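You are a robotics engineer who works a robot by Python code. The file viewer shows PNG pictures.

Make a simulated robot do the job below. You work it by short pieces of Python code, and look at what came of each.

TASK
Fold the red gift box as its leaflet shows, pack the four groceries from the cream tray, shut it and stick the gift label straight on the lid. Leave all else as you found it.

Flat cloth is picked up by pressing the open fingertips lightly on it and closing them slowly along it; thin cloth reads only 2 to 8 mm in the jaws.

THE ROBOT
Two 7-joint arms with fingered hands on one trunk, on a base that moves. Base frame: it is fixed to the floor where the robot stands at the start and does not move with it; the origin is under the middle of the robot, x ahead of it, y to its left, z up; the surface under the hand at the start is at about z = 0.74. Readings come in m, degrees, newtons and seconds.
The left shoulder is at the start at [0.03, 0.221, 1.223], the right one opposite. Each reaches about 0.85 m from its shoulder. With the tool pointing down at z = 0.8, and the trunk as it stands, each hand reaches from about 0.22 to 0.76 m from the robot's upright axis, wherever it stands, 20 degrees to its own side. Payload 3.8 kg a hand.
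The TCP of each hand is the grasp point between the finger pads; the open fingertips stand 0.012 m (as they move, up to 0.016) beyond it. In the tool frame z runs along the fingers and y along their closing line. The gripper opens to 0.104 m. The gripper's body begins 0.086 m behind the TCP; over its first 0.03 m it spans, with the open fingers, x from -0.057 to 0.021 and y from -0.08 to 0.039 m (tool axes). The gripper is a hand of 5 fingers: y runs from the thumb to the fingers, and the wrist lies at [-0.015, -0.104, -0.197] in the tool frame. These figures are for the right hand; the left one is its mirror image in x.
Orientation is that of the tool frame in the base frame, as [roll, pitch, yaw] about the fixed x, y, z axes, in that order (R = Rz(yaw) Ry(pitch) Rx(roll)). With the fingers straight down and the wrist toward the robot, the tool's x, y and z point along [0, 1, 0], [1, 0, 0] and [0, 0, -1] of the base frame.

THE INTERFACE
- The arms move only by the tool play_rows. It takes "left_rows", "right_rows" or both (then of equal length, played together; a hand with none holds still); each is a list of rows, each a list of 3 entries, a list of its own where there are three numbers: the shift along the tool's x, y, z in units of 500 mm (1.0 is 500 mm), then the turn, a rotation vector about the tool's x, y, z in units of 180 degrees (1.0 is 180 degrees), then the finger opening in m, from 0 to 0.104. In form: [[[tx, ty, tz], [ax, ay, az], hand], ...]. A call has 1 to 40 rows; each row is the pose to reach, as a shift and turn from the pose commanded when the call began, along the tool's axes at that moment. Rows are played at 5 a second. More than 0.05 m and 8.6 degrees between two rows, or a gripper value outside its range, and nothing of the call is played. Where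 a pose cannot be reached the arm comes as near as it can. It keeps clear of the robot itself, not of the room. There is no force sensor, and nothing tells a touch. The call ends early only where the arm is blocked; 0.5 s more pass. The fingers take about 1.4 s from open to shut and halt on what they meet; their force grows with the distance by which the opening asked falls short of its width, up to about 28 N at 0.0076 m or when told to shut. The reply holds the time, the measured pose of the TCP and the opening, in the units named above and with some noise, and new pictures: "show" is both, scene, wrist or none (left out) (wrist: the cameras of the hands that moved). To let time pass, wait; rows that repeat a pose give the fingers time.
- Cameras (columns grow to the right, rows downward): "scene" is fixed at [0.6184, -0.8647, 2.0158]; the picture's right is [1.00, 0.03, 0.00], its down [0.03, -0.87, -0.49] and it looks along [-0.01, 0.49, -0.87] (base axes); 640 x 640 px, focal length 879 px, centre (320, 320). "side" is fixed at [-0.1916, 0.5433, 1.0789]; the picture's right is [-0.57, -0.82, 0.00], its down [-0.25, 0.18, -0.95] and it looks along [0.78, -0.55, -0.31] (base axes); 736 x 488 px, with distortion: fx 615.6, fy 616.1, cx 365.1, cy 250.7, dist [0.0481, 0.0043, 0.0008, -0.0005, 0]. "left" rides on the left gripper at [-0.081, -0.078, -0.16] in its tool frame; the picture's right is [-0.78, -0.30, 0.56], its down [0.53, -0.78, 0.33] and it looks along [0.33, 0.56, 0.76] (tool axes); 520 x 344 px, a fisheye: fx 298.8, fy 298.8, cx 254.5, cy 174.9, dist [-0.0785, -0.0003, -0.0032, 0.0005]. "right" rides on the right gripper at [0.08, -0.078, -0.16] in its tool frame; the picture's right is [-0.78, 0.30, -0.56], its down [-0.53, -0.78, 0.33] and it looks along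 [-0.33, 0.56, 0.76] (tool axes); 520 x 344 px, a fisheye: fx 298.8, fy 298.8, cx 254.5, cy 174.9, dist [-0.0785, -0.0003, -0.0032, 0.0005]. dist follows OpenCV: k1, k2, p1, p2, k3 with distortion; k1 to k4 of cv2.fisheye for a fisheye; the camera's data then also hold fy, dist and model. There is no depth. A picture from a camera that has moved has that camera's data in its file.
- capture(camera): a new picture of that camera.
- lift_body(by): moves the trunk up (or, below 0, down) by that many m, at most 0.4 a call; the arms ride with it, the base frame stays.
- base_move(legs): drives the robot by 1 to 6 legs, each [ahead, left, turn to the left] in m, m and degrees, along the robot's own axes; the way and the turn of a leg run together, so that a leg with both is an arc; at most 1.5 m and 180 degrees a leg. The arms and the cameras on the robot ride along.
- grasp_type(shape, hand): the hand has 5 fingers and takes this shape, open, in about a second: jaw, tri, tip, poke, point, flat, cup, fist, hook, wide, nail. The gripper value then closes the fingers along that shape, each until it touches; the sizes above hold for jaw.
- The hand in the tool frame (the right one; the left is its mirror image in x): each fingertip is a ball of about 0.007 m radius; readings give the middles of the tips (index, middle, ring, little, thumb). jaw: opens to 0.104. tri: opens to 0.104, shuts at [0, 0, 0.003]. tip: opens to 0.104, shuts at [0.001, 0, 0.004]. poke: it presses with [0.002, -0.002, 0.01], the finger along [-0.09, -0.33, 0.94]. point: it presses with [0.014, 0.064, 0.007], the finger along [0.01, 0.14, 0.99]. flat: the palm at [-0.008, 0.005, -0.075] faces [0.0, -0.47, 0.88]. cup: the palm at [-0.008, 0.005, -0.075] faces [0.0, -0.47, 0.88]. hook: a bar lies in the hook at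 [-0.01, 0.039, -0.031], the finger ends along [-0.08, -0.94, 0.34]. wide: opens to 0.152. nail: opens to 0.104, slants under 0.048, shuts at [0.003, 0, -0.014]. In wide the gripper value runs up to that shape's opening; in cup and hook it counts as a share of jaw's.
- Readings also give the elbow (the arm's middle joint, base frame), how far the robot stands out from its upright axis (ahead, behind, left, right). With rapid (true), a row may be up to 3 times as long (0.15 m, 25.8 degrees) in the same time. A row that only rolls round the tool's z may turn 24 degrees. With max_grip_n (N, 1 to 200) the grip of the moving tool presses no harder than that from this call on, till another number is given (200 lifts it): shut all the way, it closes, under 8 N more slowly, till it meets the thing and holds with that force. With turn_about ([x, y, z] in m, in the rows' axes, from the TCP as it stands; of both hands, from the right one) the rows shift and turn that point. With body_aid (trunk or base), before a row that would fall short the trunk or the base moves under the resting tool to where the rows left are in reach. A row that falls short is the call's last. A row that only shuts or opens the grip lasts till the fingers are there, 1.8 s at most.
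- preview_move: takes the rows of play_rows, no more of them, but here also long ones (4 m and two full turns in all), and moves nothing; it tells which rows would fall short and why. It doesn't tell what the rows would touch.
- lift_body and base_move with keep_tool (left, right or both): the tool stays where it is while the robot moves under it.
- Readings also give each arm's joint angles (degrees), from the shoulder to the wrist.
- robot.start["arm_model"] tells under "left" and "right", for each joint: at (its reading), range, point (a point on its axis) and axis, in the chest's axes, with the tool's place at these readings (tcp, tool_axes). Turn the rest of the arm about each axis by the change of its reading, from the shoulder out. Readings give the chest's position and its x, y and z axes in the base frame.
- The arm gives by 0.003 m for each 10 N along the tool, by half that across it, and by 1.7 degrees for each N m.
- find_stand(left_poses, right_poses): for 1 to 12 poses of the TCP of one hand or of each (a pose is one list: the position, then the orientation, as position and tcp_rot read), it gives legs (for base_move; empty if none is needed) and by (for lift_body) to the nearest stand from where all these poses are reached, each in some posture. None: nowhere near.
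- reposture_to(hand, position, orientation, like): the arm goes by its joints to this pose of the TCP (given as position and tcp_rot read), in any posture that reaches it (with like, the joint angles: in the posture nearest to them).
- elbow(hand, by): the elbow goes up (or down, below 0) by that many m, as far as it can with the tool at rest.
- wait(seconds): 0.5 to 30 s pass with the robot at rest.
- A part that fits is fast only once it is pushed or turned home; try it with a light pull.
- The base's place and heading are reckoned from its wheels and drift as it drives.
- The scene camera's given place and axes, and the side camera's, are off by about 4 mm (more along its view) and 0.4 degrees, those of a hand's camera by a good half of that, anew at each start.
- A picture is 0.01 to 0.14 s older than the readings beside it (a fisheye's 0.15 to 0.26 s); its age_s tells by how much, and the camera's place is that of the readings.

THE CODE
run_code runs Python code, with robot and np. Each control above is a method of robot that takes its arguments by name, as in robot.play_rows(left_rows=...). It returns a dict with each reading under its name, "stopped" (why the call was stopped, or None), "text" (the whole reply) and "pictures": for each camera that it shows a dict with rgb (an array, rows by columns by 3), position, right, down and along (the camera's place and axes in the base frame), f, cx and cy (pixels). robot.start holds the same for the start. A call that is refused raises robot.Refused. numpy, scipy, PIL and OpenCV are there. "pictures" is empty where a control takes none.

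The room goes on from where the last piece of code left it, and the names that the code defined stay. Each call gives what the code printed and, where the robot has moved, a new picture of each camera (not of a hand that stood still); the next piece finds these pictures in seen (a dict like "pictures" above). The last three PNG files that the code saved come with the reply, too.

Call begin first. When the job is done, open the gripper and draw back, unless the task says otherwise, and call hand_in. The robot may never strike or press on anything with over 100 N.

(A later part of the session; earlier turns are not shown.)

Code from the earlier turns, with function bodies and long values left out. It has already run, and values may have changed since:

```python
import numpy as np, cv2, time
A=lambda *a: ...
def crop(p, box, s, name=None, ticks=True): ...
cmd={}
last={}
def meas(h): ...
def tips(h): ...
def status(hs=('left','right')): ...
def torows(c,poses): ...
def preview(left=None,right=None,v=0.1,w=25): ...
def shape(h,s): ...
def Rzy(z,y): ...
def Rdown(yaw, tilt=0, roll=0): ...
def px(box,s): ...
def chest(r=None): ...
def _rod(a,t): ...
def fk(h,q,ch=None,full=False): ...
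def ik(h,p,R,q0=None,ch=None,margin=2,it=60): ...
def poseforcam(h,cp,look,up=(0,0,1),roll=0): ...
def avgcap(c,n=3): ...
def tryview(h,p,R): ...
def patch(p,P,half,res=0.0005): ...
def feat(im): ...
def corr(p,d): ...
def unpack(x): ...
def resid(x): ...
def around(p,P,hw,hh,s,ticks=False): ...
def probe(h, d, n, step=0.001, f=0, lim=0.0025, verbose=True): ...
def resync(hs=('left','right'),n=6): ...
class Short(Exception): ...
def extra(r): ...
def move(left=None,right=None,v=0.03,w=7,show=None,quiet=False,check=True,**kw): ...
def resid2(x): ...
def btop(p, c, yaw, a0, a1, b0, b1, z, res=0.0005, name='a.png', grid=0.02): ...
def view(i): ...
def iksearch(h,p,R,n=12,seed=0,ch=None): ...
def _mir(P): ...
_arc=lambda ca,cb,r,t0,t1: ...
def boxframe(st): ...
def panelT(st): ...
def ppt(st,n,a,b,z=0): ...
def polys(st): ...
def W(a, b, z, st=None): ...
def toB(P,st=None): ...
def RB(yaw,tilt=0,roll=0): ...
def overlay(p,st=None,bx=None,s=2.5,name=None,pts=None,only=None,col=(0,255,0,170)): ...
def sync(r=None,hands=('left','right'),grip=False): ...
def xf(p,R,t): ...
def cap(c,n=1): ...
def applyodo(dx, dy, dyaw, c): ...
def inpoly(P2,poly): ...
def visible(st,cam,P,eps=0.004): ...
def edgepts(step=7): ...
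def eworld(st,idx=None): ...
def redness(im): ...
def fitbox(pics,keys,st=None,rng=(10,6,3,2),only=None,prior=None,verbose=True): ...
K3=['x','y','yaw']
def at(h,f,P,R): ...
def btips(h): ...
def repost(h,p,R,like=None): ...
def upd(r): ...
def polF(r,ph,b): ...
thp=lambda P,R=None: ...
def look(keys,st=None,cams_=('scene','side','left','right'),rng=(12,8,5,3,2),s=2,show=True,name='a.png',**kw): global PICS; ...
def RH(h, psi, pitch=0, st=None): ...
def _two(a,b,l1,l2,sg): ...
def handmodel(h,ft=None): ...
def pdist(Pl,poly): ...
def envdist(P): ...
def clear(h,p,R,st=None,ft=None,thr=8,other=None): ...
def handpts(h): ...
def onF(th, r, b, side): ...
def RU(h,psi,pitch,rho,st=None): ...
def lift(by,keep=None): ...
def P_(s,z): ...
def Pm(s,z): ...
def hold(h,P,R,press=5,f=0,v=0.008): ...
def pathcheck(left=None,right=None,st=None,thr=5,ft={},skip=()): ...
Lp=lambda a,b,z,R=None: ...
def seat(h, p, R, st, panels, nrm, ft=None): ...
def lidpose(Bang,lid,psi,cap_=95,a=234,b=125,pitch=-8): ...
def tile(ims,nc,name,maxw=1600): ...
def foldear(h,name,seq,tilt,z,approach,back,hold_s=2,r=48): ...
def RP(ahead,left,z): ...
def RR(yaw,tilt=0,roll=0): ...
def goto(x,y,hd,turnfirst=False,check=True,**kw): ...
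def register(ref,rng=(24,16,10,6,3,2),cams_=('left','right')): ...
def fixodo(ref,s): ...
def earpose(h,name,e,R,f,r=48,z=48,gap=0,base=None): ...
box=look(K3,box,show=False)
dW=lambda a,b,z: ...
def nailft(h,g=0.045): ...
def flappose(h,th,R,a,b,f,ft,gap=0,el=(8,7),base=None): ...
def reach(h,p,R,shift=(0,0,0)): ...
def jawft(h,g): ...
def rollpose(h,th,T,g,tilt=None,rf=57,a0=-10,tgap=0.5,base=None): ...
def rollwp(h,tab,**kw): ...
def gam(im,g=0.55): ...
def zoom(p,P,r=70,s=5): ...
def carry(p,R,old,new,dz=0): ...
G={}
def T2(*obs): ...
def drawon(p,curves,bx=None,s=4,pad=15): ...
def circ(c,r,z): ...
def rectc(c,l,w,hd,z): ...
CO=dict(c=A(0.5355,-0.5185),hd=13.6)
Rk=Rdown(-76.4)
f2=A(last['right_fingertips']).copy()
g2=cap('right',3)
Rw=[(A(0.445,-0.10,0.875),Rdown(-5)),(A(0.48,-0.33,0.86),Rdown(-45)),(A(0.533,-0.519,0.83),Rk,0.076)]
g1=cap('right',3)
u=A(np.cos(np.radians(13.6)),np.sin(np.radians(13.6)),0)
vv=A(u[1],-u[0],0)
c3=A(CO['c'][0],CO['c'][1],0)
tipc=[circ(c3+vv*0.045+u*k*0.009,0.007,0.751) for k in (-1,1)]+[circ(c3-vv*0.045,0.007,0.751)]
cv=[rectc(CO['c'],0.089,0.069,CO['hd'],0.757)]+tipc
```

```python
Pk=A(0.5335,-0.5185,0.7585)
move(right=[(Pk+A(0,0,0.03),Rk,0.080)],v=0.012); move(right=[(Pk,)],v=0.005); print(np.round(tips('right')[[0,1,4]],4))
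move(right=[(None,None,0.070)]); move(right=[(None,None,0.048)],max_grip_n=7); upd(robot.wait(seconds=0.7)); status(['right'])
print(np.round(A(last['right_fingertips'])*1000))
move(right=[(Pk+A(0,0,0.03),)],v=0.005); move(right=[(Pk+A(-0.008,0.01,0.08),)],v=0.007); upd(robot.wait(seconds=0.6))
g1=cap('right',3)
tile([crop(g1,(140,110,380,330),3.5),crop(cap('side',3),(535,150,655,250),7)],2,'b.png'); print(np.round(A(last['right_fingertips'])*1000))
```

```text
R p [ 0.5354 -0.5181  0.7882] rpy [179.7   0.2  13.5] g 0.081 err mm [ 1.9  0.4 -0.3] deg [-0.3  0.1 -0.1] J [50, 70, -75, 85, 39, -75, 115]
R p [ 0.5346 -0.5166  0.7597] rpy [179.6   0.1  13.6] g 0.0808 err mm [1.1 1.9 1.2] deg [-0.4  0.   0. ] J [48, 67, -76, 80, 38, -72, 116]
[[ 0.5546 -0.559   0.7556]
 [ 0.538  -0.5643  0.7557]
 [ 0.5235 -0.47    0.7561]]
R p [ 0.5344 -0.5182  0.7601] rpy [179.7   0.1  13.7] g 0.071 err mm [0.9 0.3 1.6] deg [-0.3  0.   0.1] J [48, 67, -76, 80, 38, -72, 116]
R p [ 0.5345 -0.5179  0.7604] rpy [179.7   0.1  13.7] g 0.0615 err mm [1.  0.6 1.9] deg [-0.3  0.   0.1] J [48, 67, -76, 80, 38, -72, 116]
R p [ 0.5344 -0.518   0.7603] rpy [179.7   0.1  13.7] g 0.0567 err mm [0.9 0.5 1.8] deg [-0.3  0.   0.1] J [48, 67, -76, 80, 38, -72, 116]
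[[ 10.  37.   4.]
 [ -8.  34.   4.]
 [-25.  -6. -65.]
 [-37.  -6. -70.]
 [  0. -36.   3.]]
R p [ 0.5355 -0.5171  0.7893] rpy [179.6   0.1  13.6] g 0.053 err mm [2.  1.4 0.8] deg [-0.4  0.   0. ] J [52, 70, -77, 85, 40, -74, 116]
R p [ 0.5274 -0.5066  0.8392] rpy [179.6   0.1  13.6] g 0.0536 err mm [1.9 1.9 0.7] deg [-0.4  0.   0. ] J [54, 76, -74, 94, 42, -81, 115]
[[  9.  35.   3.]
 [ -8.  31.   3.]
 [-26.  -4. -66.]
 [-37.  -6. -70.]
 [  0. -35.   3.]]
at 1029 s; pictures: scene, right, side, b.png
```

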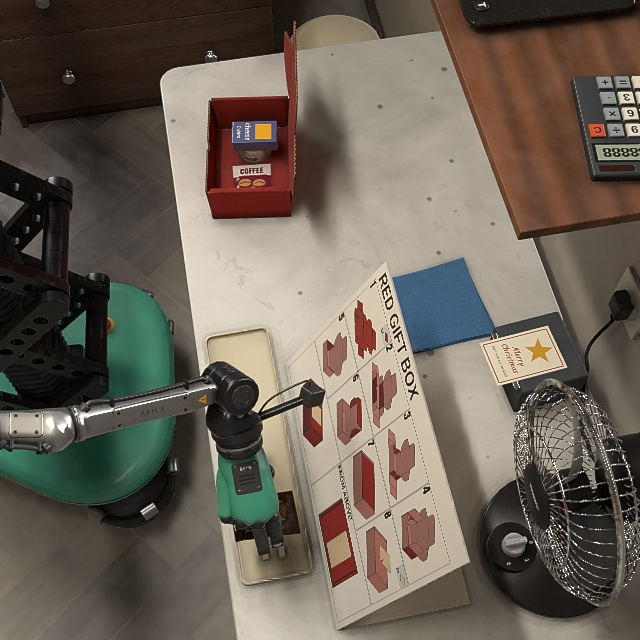

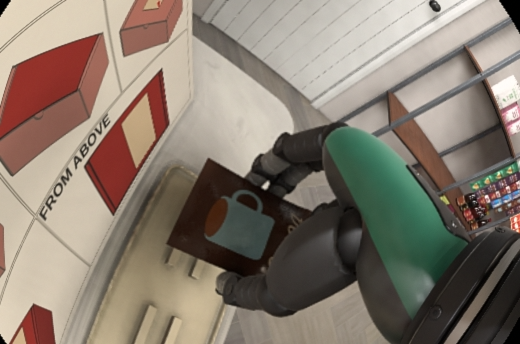

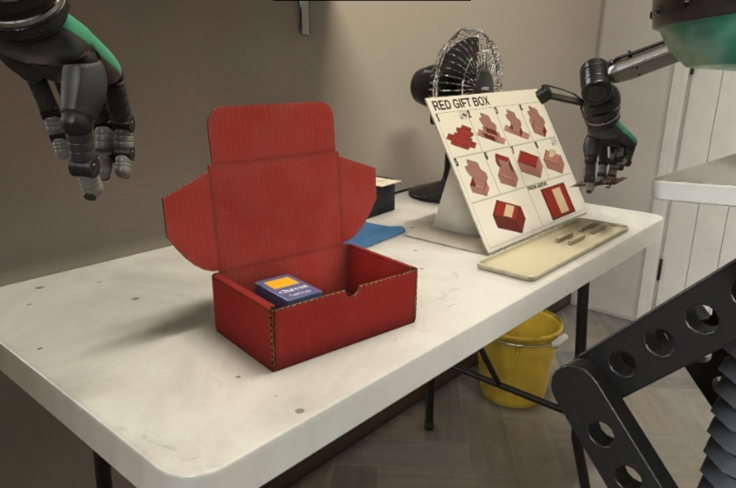

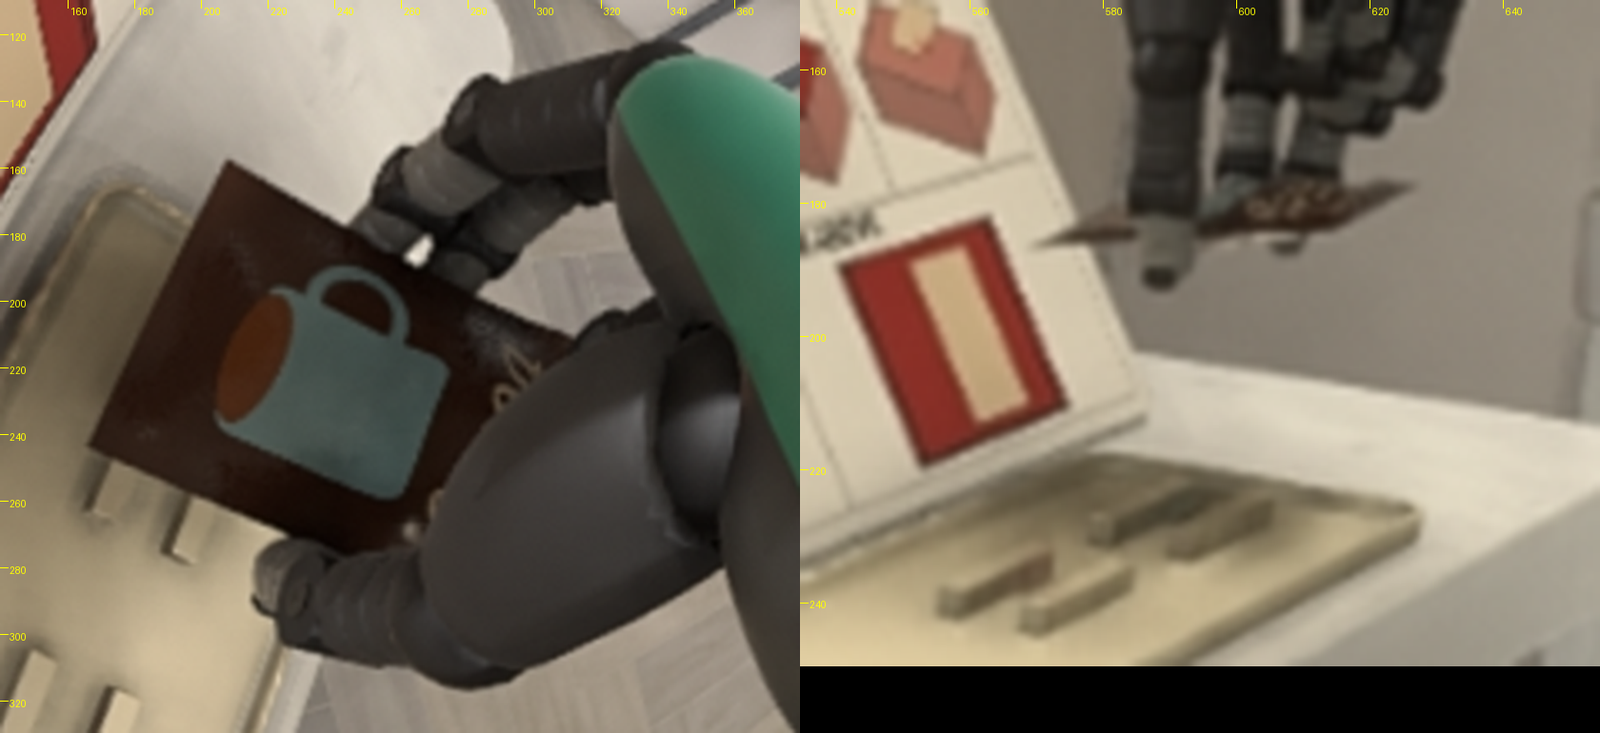

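```python
Rw=[(A(0.48,-0.33,0.86),Rdown(-45)),(A(0.445,-0.10,0.875),Rdown(-5)),(W(-14,-37,128),RB(0))]
move(right=Rw,v=0.016,w=5); print(np.round(A(last['right_fingertips'])*1000))
move(right=[(W(-5,-38,100),RB(0))],v=0.01); move(right=[(W(-5,-38,45),RB(0))],v=0.008); upd(robot.wait(seconds=0.4)); g1=cap('right',2)
move(right=[(W(-5,-36.5,25),)],v=0.004); print(np.round(toB(meas('right')[0]),1))
move(right=[(None,None,0.063)]); move(right=[(None,None,0.075)]); upd(robot.wait(seconds=0.6))
move(right=[(W(-5,-37,65),)],v=0.006); move(right=[(W(-10,-45,135),)],v=0.015); upd(robot.wait(seconds=0.7))
g2=cap('right',3); tile([crop(g1,(40,60,340,344),2.6),crop(g2,(40,60,340,344),2.6)],2,'b.png')
```

```text
R p [0.4438 0.1377 0.8655] rpy [-179.6    0.4   94. ] g 0.0529 err mm [ 3.   2.1 -3. ] deg [-0.4  0.4 -0.3] J [63, 3, -86, 89, 22, -90, 88]
[[  9.  35.   3.]
 [ -8.  31.   3.]
 [-26.  -4. -66.]
 [-37.  -6. -70.]
 [  0. -34.   3.]]
R p [0.4518 0.1365 0.8384] rpy [-179.6    0.3   94. ] g 0.0529 err mm [ 1.9  1.2 -2.1] deg [-0.3  0.4 -0.3] J [62, 3, -88, 85, 21, -86, 89]
R p [0.4524 0.1351 0.782 ] rpy [-179.6    0.3   94.1] g 0.0529 err mm [ 2.5 -0.2 -3.5] deg [-0.3  0.4 -0.2] J [57, 1, -91, 77, 17, -80, 90]
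Traceback (most recent call last):
  File "code152", line 3, in <module>
    move(right=[(W(-5,-38,100),RB(0))],v=0.01); move(right=[(W(-5,-38,45),RB(0))],v=0.008); upd(robot.wait(seconds=0.4)); g1=cap('right',2)
                                                                                                ~~~~~~~~~~^^^^^^^^^^^^^
Refused: 0.4 is not a number from 0.5 to 30
at 1042 s; pictures: scene, right, side
```

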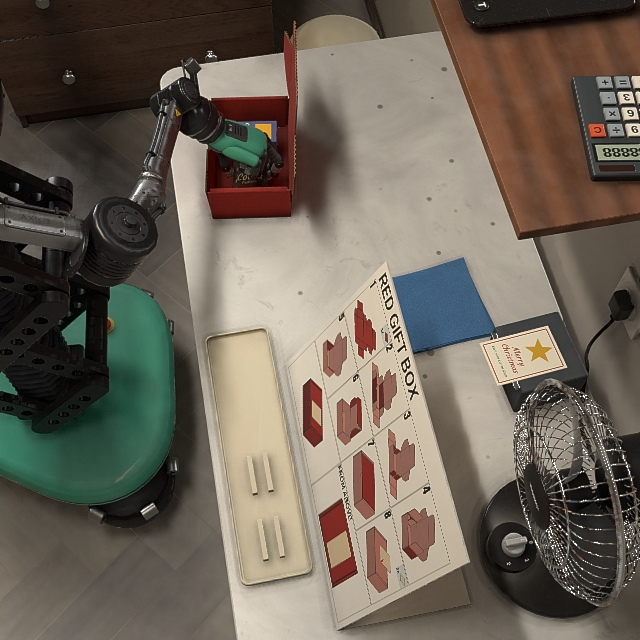

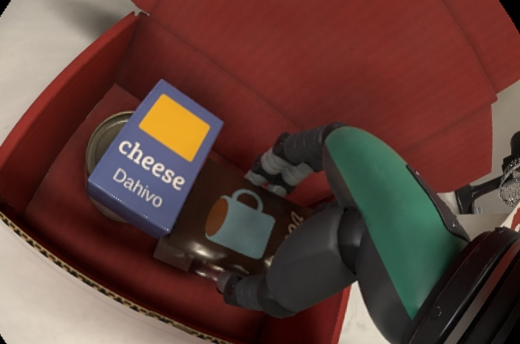

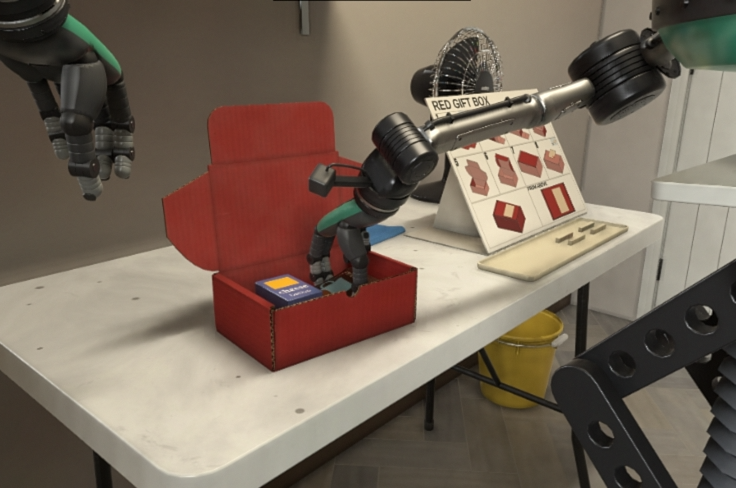

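```python
move(right=[(W(-5,-36.5,25),)],v=0.004); print(np.round(toB(meas('right')[0]),1))
move(right=[(None,None,0.063)]); move(right=[(None,None,0.075)]); upd(robot.wait(seconds=0.6))
move(right=[(W(-5,-37,65),)],v=0.006); move(right=[(W(-12,-60,140),)],v=0.015); upd(robot.wait(seconds=0.7))
g2=cap('right',3)
cv=[rectc(W(-3,-38,0),0.069,0.089,box['yaw'],0.7405+0.016)]
drawon(g2,cv,bx=(20,60,320,344),s=3.5).save('b.png')
```

```text
R p [0.4524 0.1361 0.7629] rpy [-179.7    0.3   94. ] g 0.0529 err mm [ 2.6 -0.7 -2.6] deg [-0.3  0.3 -0.3] J [57, 0, -93, 74, 17, -77, 92]
[ -2.4 -37.3  22.4]
R p [0.4521 0.1361 0.7625] rpy [-179.5    0.4   94. ] g 0.0618 err mm [ 2.3 -0.7 -3. ] deg [-0.4  0.5 -0.3] J [57, 0, -93, 74, 17, -77, 92]
R p [0.4521 0.1361 0.7626] rpy [-179.8    0.3   94. ] g 0.0745 err mm [ 2.3 -0.7 -2.9] deg [-0.3  0.2 -0.3] J [57, 0, -93, 74, 17, -77, 92]
R p [0.4513 0.1379 0.8021] rpy [-179.6    0.3   94. ] g 0.0745 err mm [ 1.5  1.6 -3.4] deg [-0.3  0.4 -0.3] J [59, 2, -90, 80, 18, -82, 90]
R p [0.4468 0.1132 0.8774] rpy [-179.8    0.3   94. ] g 0.0745 err mm [ 2.2  0.4 -3.1] deg [-0.3  0.2 -0.3] J [63, 8, -85, 94, 23, -92, 88]
at 1051 s; pictures: scene, right, side, b.png
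```

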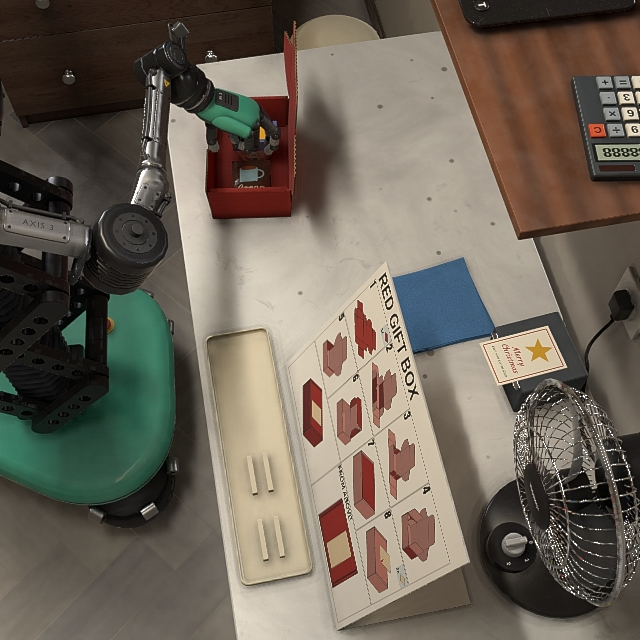

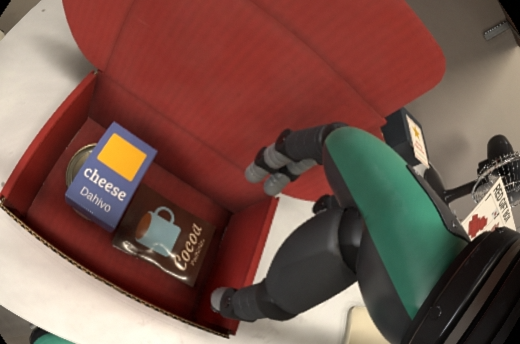

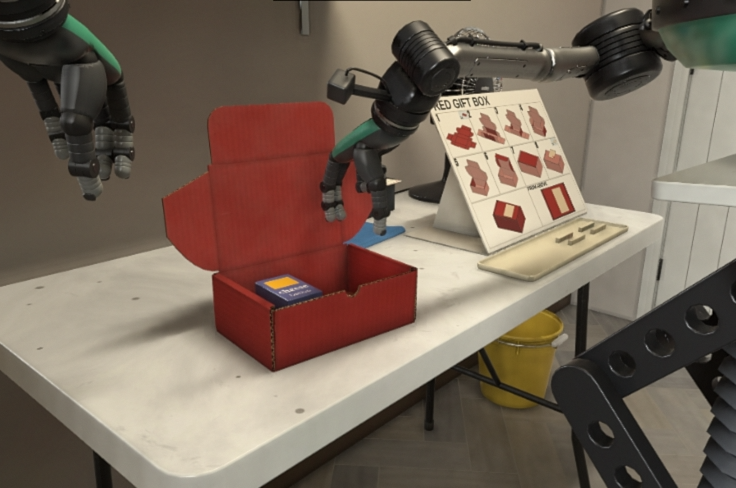

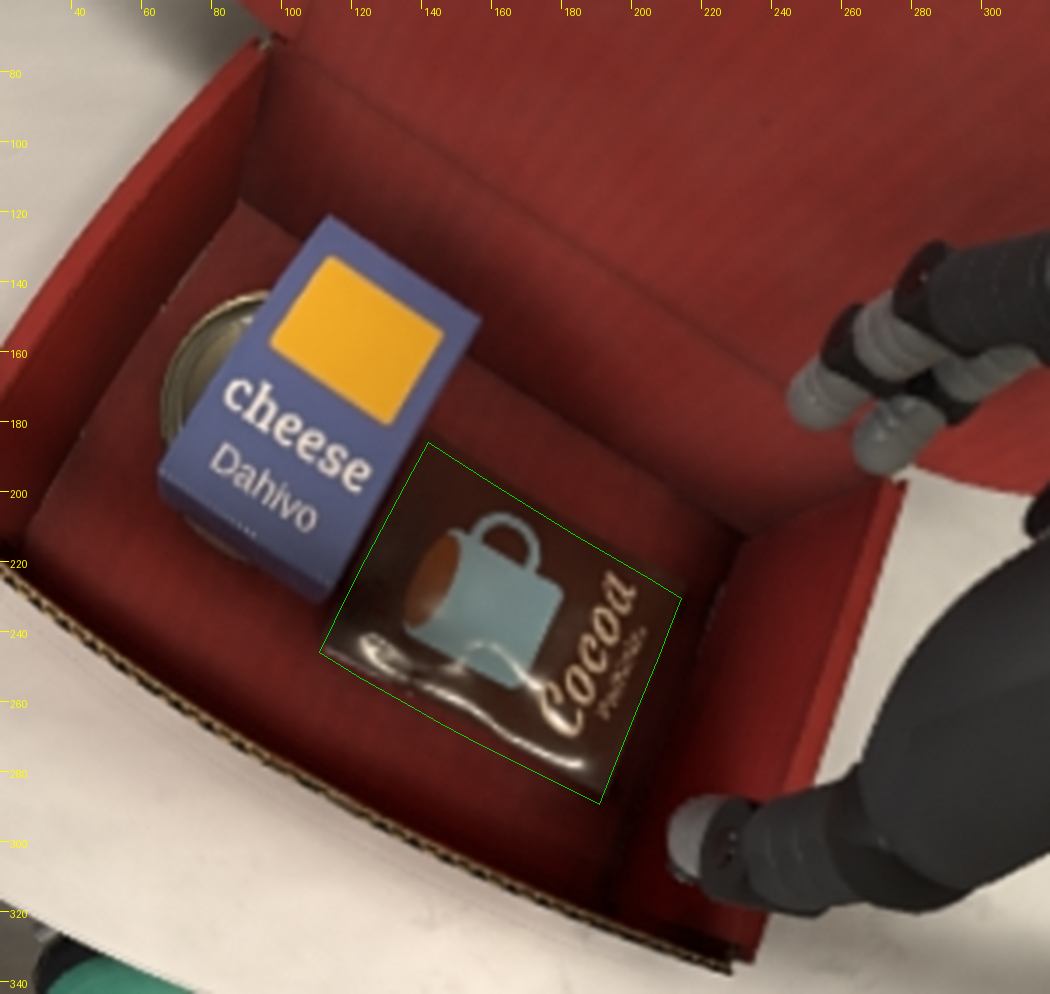

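```python
Rw=[(W(-50,-150,190),RB(15)),(RP(0.40,-0.27,0.98),RR(25,5))]
pathcheck(right=Rw,thr=20); move(right=Rw); shape('right','jaw'); move(right=[(None,None,0.07)])
move(left=[(RP(0.38,0.33,0.99),RR(-30,5))])
upd(robot.wait(seconds=0.6)); boxref=dict(box,x=0.4515,y=0.1738,yaw=4.3)
goto(-0.05,-0.06,4.3)
goto(-0.05,0.136,4.3)
move(left=[(W(-90,200,230),RB(-45,10))],right=[(W(-90,-200,230),RB(45,10))]); upd(robot.wait(seconds=0.7))
s=register(boxref); print(s)
```

```text
check right {}
R p [ 0.4631 -0.2533  0.9785] rpy [175.1   0.3 123.8] g 0.0745 err mm [ 2.1  2.4 -1.5] deg [-0.3 -0.1 -0. ] J [66, 95, -74, 134, 68, -40, 23]
R p [ 0.4628 -0.2532  0.9785] rpy [175.1   0.3 123.8] g 0.0724 err mm [ 1.8  2.5 -1.5] deg [-0.3 -0.1 -0. ] J [66, 95, -74, 134, 68, -40, 23]
L p [0.3524 0.3344 0.9889] rpy [175.2   0.3  68.6] g 0.0449 err mm [ 3.3  0.3 -1.1] deg [-0.2  0.3 -0.2] J [26, 116, -43, 130, 112, -20, -18]
None [] [-0.0469 -0.0599  4.3354]
None [] [-0.0516  0.1425  4.0354]
L p [0.3474 0.3682 0.9703] rpy [170.1  -0.   49.4] g 0.0449 err mm [ 0.2  2.  -0.2] deg [0.1 0.1 0.1] J [11, 80, -19, 130, 78, -41, -4]
R p [ 0.3768 -0.0308  0.9698] rpy [170.1  -0.1 139.1] g 0.0727 err mm [-0.5  1.8 -0.7] deg [-0.   0.1 -0.2] J [64, 85, -74, 129, 81, -34, -2]
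fit {'x': 0.4513, 'y': 0.174, 'yaw': 4.3} n [355, 406] med 0.17
fit {'x': 0.4513, 'y': 0.1735, 'yaw': 4.8} n [360] med 0.28
fit {'x': 0.4512, 'y': 0.1741, 'yaw': 3.9} n [396] med 0.17
{'x': np.float64(0.4513267890815415), 'y': np.float64(0.17400682990429203), 'yaw': np.float64(4.295953498657748), 'F': 87.5, 'B': 88.8, 'lid': -3.5, 'WL': np.float64(8.706991536291603), 'dz': 0, 'pitch': 0, 'BL': 90, 'FL': 90, 'BR': 90, 'FR': 90, 'SR': 90, 'MR': 90, 'IR': 90, 'SL': 90, 'ML': 90, 'IL': 90}
at 1065 s; pictures: scene, right, left, side, b.png
```

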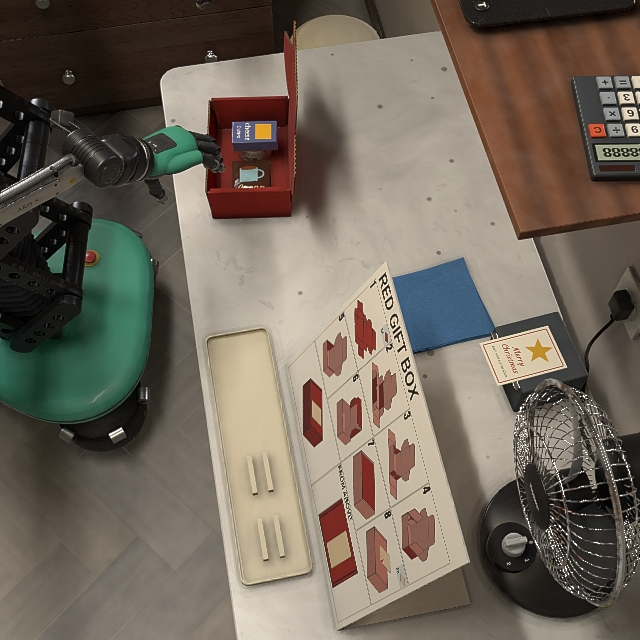

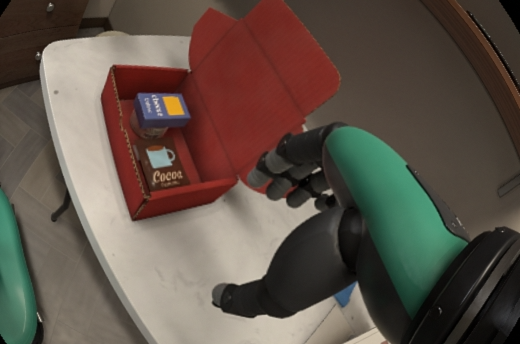

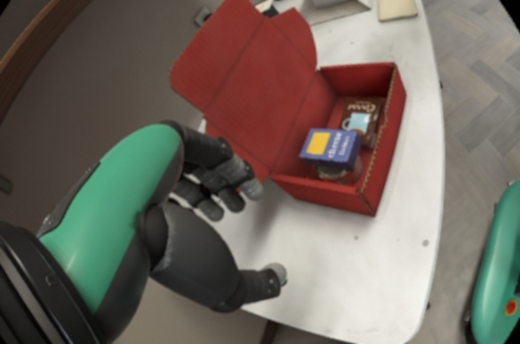

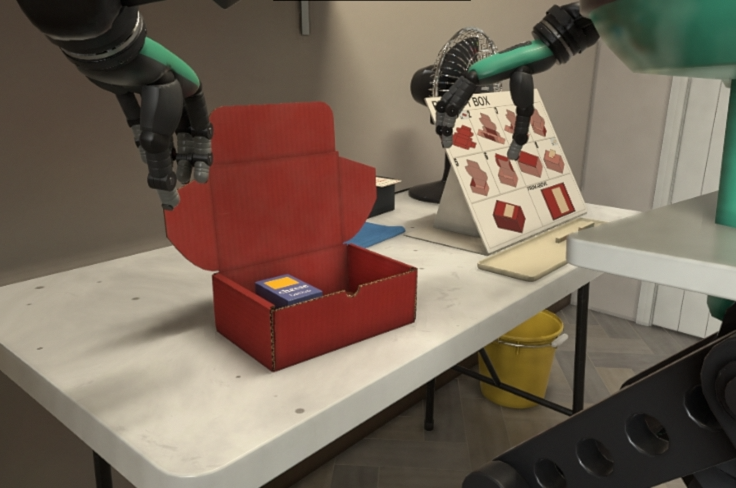

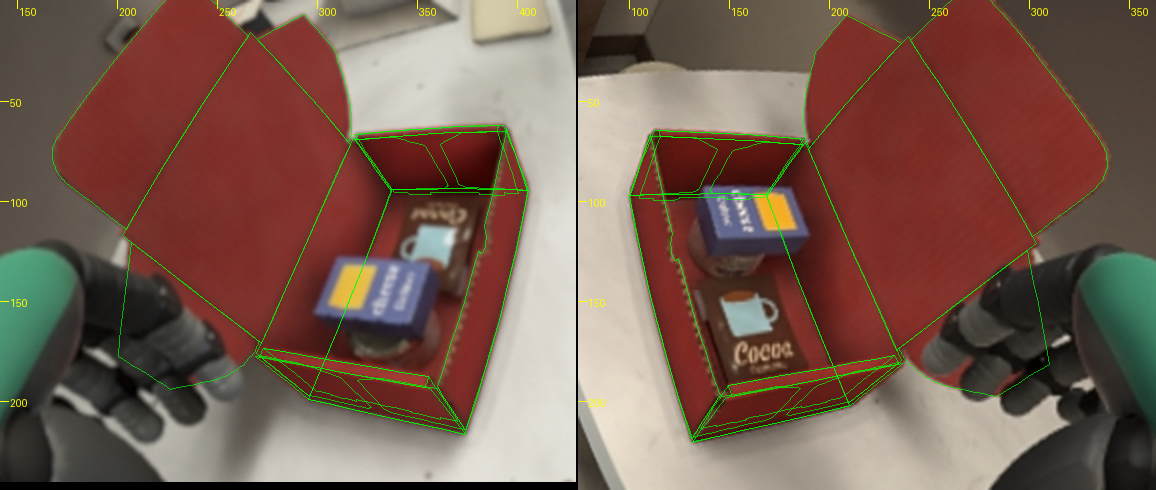

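```python
import inspect
print(box)
upd(robot.wait(seconds=0.7))
print(status() if callable(status) else status)
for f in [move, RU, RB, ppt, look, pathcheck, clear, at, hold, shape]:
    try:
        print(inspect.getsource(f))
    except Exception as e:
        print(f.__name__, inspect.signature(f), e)
```

```text
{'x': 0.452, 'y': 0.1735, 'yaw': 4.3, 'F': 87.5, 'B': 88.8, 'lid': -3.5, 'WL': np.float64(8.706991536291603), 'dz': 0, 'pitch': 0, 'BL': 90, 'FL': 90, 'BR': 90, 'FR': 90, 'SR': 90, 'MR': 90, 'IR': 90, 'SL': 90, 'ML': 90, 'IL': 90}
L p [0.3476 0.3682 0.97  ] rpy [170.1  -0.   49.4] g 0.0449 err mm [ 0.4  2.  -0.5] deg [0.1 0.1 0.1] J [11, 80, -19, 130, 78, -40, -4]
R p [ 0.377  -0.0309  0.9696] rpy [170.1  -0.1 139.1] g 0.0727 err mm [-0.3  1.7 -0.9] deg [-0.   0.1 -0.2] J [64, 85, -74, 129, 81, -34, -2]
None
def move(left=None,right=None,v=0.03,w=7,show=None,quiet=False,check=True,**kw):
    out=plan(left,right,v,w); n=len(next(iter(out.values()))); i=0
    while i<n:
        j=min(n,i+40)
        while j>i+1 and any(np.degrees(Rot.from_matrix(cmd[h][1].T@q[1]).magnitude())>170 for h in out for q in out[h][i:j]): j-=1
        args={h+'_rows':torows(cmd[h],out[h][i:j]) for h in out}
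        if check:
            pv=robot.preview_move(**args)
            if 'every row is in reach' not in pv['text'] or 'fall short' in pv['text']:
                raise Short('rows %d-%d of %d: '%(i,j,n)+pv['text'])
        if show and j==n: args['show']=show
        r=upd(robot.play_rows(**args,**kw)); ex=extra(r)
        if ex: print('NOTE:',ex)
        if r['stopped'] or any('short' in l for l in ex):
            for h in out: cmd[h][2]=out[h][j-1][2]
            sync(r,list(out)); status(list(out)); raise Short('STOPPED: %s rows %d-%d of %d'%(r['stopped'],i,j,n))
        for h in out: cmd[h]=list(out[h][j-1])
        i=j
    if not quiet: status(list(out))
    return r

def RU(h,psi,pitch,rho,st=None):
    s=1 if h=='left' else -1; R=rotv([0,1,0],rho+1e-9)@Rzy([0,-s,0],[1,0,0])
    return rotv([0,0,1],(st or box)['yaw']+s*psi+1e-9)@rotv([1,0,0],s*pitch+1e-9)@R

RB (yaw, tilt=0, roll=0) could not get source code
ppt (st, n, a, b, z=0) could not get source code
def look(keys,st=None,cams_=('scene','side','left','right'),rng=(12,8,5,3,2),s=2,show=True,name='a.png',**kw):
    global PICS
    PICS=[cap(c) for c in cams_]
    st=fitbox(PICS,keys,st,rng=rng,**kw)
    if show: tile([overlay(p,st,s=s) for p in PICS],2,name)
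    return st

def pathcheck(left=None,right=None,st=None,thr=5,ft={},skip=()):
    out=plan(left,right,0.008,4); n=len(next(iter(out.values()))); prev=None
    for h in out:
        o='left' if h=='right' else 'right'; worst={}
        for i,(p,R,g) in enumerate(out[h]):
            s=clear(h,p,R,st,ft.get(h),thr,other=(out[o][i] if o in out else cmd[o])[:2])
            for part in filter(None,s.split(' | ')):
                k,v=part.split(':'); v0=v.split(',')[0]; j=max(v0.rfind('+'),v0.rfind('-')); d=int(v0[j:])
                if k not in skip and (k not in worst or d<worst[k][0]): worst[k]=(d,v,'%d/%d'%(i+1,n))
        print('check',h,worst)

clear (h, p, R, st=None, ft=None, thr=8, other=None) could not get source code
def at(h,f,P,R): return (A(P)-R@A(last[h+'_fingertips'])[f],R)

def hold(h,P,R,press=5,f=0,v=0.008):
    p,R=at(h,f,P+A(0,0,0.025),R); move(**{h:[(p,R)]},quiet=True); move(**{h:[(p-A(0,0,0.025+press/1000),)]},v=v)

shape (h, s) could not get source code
at 1066 s; pictures: scene, side
```

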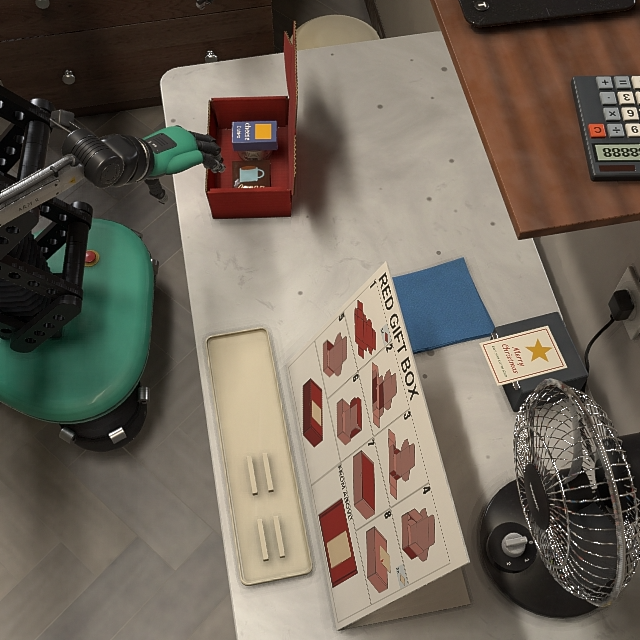

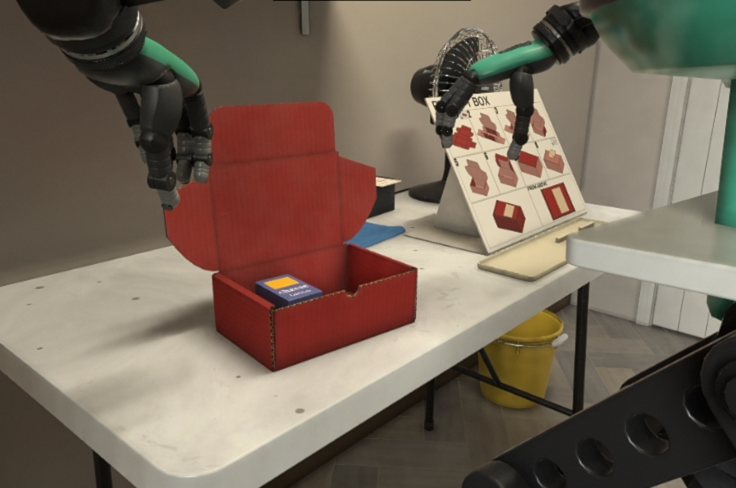

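```python
st=dict(box); st.setdefault('WR',0); st.setdefault('T',0)
st=look(K3+['lid','WL','WR','T'],st)
print({k:round(float(v),4) for k,v in st.items()})
```

```text
fit {'x': 0.4514, 'y': 0.1736, 'yaw': 4.6, 'lid': 1.4, 'WL': 1.7, 'WR': -5.2, 'T': -1.0} n [526, 354, 326, 370] med 0.43
{'x': 0.4514, 'y': 0.1736, 'yaw': 4.6154, 'F': 87.5, 'B': 88.8, 'lid': 1.4195, 'WL': 1.7407, 'dz': 0.0, 'pitch': 0.0, 'BL': 90.0, 'FL': 90.0, 'BR': 90.0, 'FR': 90.0, 'SR': 90.0, 'MR': 90.0, 'IR': 90.0, 'SL': 90.0, 'ML': 90.0, 'IL': 90.0, 'WR': -5.1758, 'T': -0.9864}
at 1066 s; pictures: a.png
```

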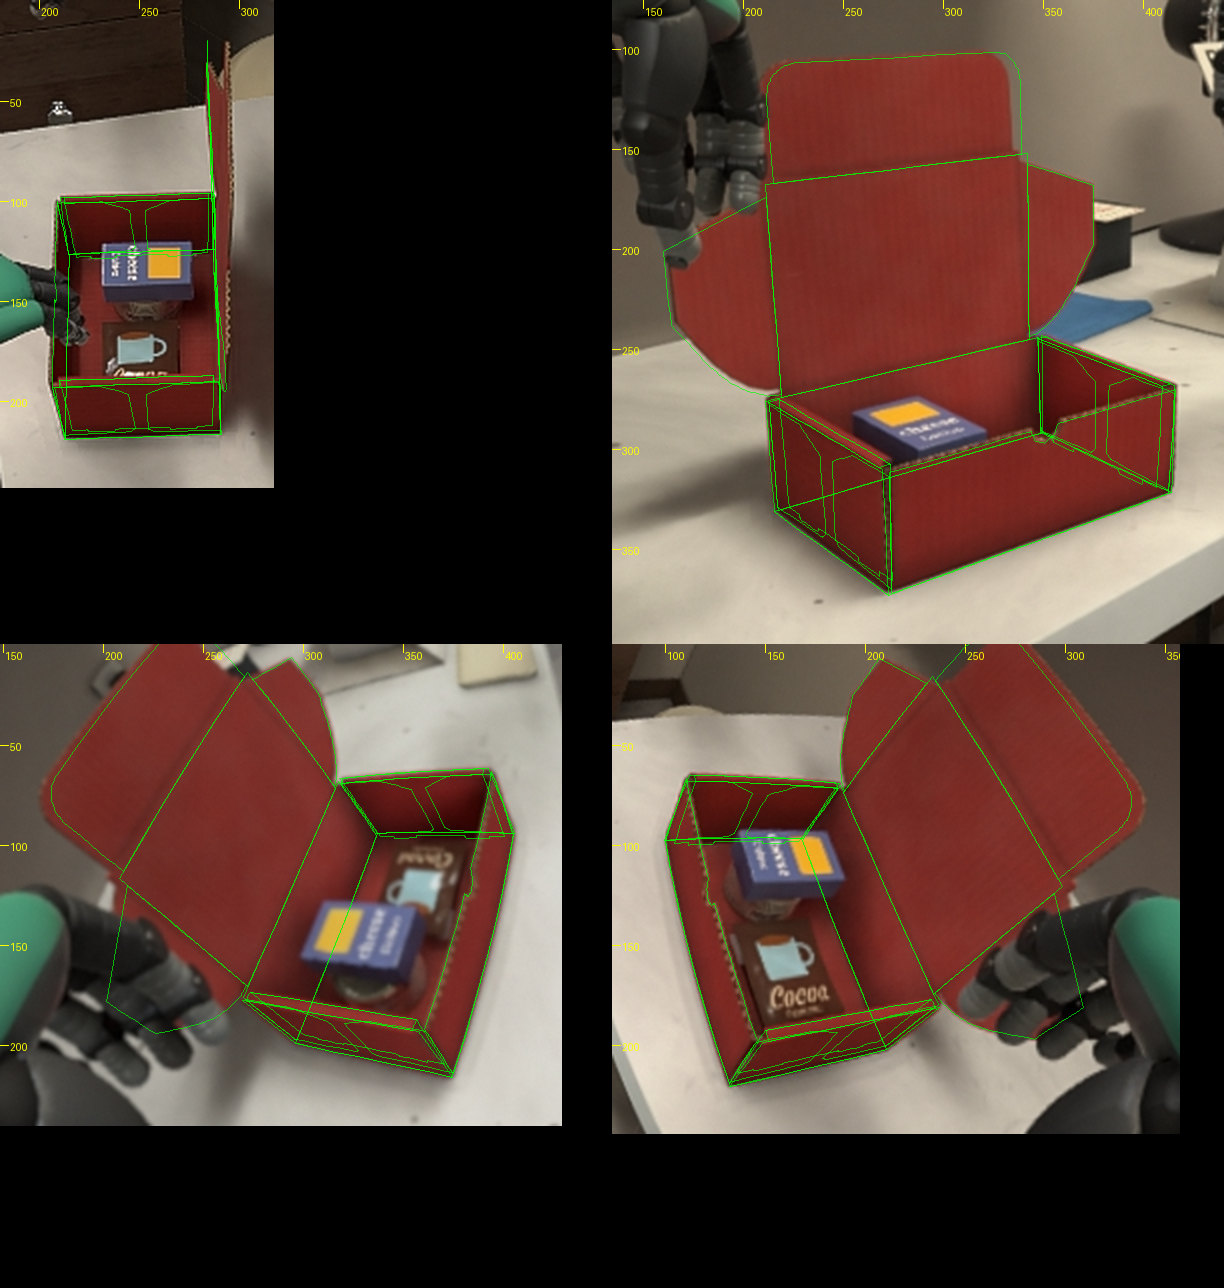

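```python
st=dict(box); st.update(WR=0,T=0,WL=0,lid=-2.5)
st=fitbox(PICS,K3+['lid'],st,rng=(5,3,2))
st=fitbox(PICS,K3+['lid','WL','WR','T'],st,rng=(5,3,2))
tile([overlay(p,st,s=2) for p in PICS],2,'a.png')
print({k:round(float(v),4) for k,v in st.items()})
```

```text
fit {'x': 0.4514, 'y': 0.1736, 'yaw': 4.6, 'lid': -3.2} n [522, 372, 352, 403] med 0.46
fit {'x': 0.4512, 'y': 0.1736, 'yaw': 4.4, 'lid': -4.8, 'WL': 9.0, 'WR': 0.7, 'T': 4.7} n [536, 370, 355, 396] med 0.43
{'x': 0.4512, 'y': 0.1736, 'yaw': 4.3577, 'F': 87.5, 'B': 88.8, 'lid': -4.7959, 'WL': 8.9596, 'dz': 0.0, 'pitch': 0.0, 'BL': 90.0, 'FL': 90.0, 'BR': 90.0, 'FR': 90.0, 'SR': 90.0, 'MR': 90.0, 'IR': 90.0, 'SL': 90.0, 'ML': 90.0, 'IL': 90.0, 'WR': 0.7039, 'T': 4.6984}
at 1066 s; pictures: a.png
```

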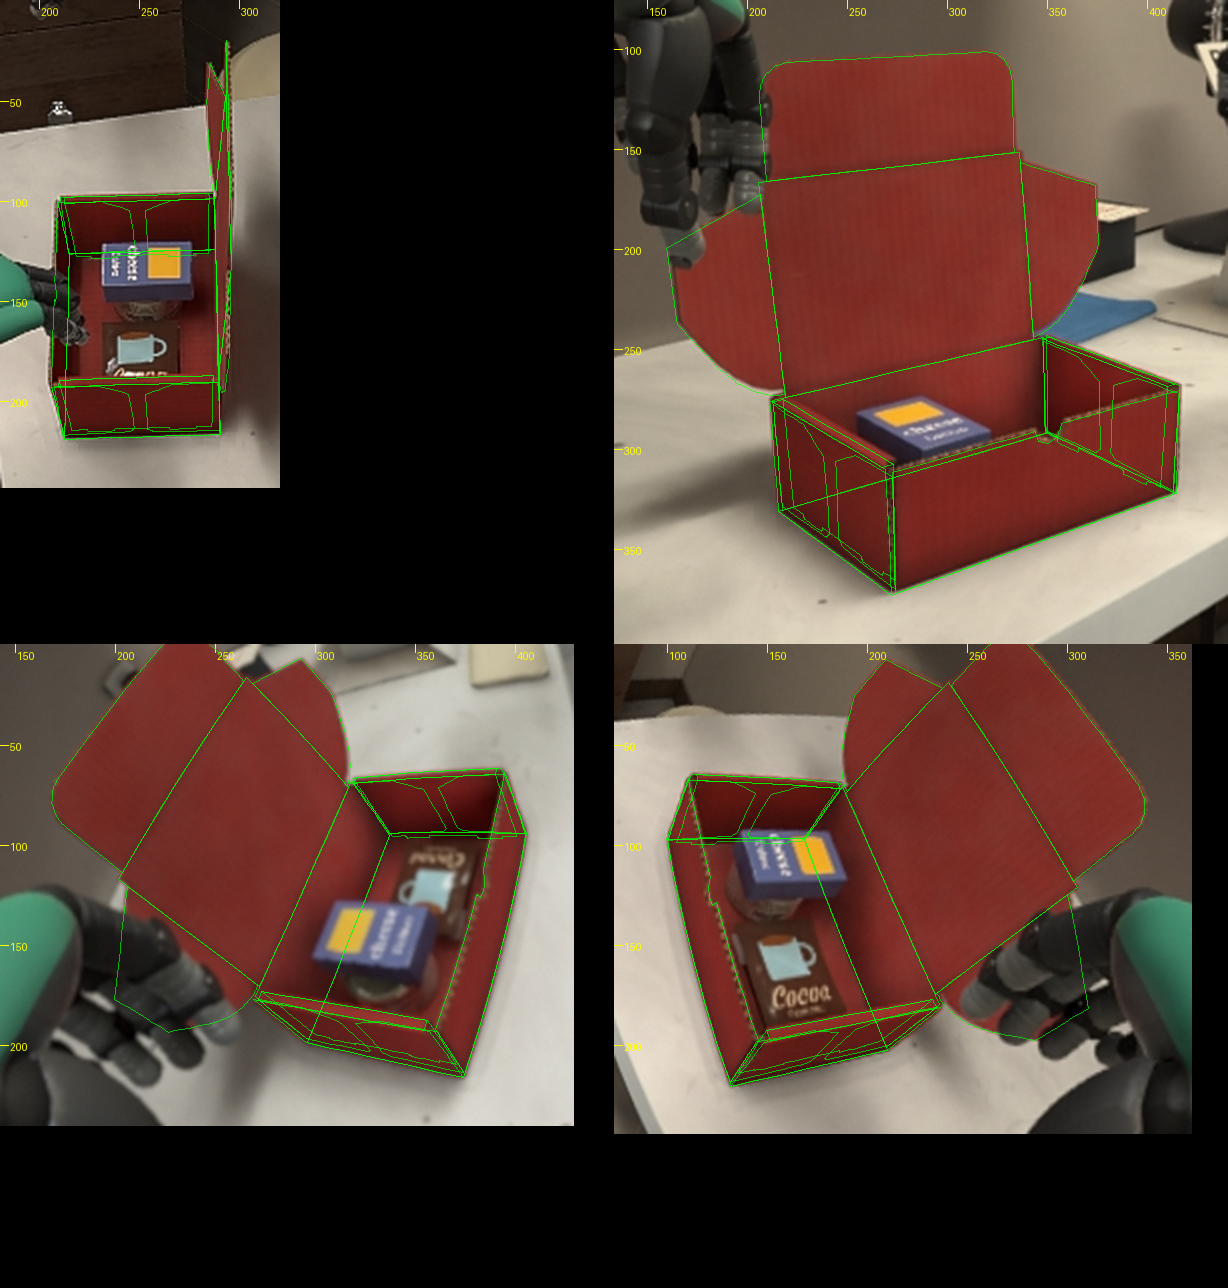

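```python
box=dict(st)
shape('left','point')
print(np.round(last['left_fingertips'],4), cmd['left'][2])
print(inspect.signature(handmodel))
N,P,Rr=handmodel('left',None)
print(len(N)); 
for n,p,r in zip(N,P,Rr): print(n,np.round(p*1000).astype(int),round(r*1000,1))
```

```text
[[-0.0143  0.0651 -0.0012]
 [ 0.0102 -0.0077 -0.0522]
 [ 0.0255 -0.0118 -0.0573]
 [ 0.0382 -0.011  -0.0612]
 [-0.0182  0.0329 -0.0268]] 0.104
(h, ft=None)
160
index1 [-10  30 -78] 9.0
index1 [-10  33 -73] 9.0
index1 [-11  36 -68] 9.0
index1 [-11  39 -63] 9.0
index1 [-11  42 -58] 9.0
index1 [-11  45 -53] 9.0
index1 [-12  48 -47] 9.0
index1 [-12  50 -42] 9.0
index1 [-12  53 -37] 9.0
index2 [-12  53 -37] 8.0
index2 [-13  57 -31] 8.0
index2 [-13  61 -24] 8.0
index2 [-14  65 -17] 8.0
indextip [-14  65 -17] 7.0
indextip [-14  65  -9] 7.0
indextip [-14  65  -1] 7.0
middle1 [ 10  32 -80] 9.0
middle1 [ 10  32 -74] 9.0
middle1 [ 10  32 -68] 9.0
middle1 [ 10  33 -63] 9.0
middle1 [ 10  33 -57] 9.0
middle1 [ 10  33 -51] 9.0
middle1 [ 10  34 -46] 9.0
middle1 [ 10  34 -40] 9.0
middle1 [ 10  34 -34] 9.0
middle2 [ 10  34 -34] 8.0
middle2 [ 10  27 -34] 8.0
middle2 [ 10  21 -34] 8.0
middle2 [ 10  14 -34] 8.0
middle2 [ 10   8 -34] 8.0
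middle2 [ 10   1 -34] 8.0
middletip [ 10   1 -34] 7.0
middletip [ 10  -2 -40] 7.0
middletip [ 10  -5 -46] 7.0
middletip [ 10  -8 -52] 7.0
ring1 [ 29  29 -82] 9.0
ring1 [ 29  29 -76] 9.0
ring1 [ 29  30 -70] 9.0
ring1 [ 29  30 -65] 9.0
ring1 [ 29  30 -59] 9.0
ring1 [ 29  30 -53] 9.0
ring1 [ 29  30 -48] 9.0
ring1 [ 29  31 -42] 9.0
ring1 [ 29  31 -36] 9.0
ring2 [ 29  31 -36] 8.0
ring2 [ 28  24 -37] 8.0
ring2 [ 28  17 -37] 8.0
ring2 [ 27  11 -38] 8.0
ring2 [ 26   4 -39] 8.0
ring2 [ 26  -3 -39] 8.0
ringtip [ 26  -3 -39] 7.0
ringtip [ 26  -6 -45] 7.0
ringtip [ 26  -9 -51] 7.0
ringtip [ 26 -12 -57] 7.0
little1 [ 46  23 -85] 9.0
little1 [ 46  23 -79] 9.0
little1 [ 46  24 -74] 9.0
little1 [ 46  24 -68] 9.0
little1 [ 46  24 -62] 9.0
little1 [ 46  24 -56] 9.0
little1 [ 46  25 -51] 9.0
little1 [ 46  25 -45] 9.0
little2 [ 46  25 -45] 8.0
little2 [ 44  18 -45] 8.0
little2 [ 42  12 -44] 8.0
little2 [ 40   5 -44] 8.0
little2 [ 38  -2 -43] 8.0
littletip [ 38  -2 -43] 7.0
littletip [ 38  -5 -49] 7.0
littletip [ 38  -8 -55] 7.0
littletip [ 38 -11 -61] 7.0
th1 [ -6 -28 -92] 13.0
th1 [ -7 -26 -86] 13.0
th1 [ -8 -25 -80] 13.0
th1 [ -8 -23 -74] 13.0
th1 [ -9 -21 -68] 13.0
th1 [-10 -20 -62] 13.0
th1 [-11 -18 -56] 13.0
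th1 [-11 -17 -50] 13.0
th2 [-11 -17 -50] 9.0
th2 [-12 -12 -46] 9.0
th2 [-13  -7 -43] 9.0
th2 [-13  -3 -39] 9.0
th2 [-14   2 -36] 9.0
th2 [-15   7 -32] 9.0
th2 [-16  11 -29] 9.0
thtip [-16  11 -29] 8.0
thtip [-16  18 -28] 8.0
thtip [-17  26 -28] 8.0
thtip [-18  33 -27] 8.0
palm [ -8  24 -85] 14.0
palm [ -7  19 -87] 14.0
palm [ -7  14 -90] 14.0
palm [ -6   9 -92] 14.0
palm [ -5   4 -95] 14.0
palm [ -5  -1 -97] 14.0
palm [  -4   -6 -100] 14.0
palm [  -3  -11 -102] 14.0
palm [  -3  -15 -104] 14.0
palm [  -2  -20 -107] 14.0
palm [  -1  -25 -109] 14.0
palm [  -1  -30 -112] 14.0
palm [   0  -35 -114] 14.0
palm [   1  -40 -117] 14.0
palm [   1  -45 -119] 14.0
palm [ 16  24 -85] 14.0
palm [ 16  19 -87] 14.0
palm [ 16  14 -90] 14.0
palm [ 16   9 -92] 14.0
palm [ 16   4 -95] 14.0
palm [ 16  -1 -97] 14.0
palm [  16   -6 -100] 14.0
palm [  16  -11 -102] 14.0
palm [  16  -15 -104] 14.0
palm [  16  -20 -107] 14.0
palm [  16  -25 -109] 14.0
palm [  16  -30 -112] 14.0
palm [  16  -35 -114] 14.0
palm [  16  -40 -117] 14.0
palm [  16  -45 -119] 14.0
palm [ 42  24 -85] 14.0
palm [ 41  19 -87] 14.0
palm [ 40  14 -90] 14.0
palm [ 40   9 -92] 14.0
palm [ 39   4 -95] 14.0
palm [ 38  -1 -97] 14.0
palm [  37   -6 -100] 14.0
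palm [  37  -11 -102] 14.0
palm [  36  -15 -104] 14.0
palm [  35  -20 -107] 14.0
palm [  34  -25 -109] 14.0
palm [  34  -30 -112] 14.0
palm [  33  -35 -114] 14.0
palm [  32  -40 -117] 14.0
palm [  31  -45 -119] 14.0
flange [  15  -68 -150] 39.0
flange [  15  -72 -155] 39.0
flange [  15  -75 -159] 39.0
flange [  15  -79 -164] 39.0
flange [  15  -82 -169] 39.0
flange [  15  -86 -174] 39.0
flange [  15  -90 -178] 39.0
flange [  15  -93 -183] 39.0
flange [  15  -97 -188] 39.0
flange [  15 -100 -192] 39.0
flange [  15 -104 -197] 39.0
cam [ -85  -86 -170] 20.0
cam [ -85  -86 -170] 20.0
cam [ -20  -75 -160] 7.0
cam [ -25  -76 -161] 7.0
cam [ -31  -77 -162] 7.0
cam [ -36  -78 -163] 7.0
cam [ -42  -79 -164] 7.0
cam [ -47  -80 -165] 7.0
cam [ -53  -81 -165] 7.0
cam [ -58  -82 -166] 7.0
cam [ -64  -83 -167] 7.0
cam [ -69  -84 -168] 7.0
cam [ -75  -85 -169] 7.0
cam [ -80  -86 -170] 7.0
at 1067 s; pictures: scene, left, side
```

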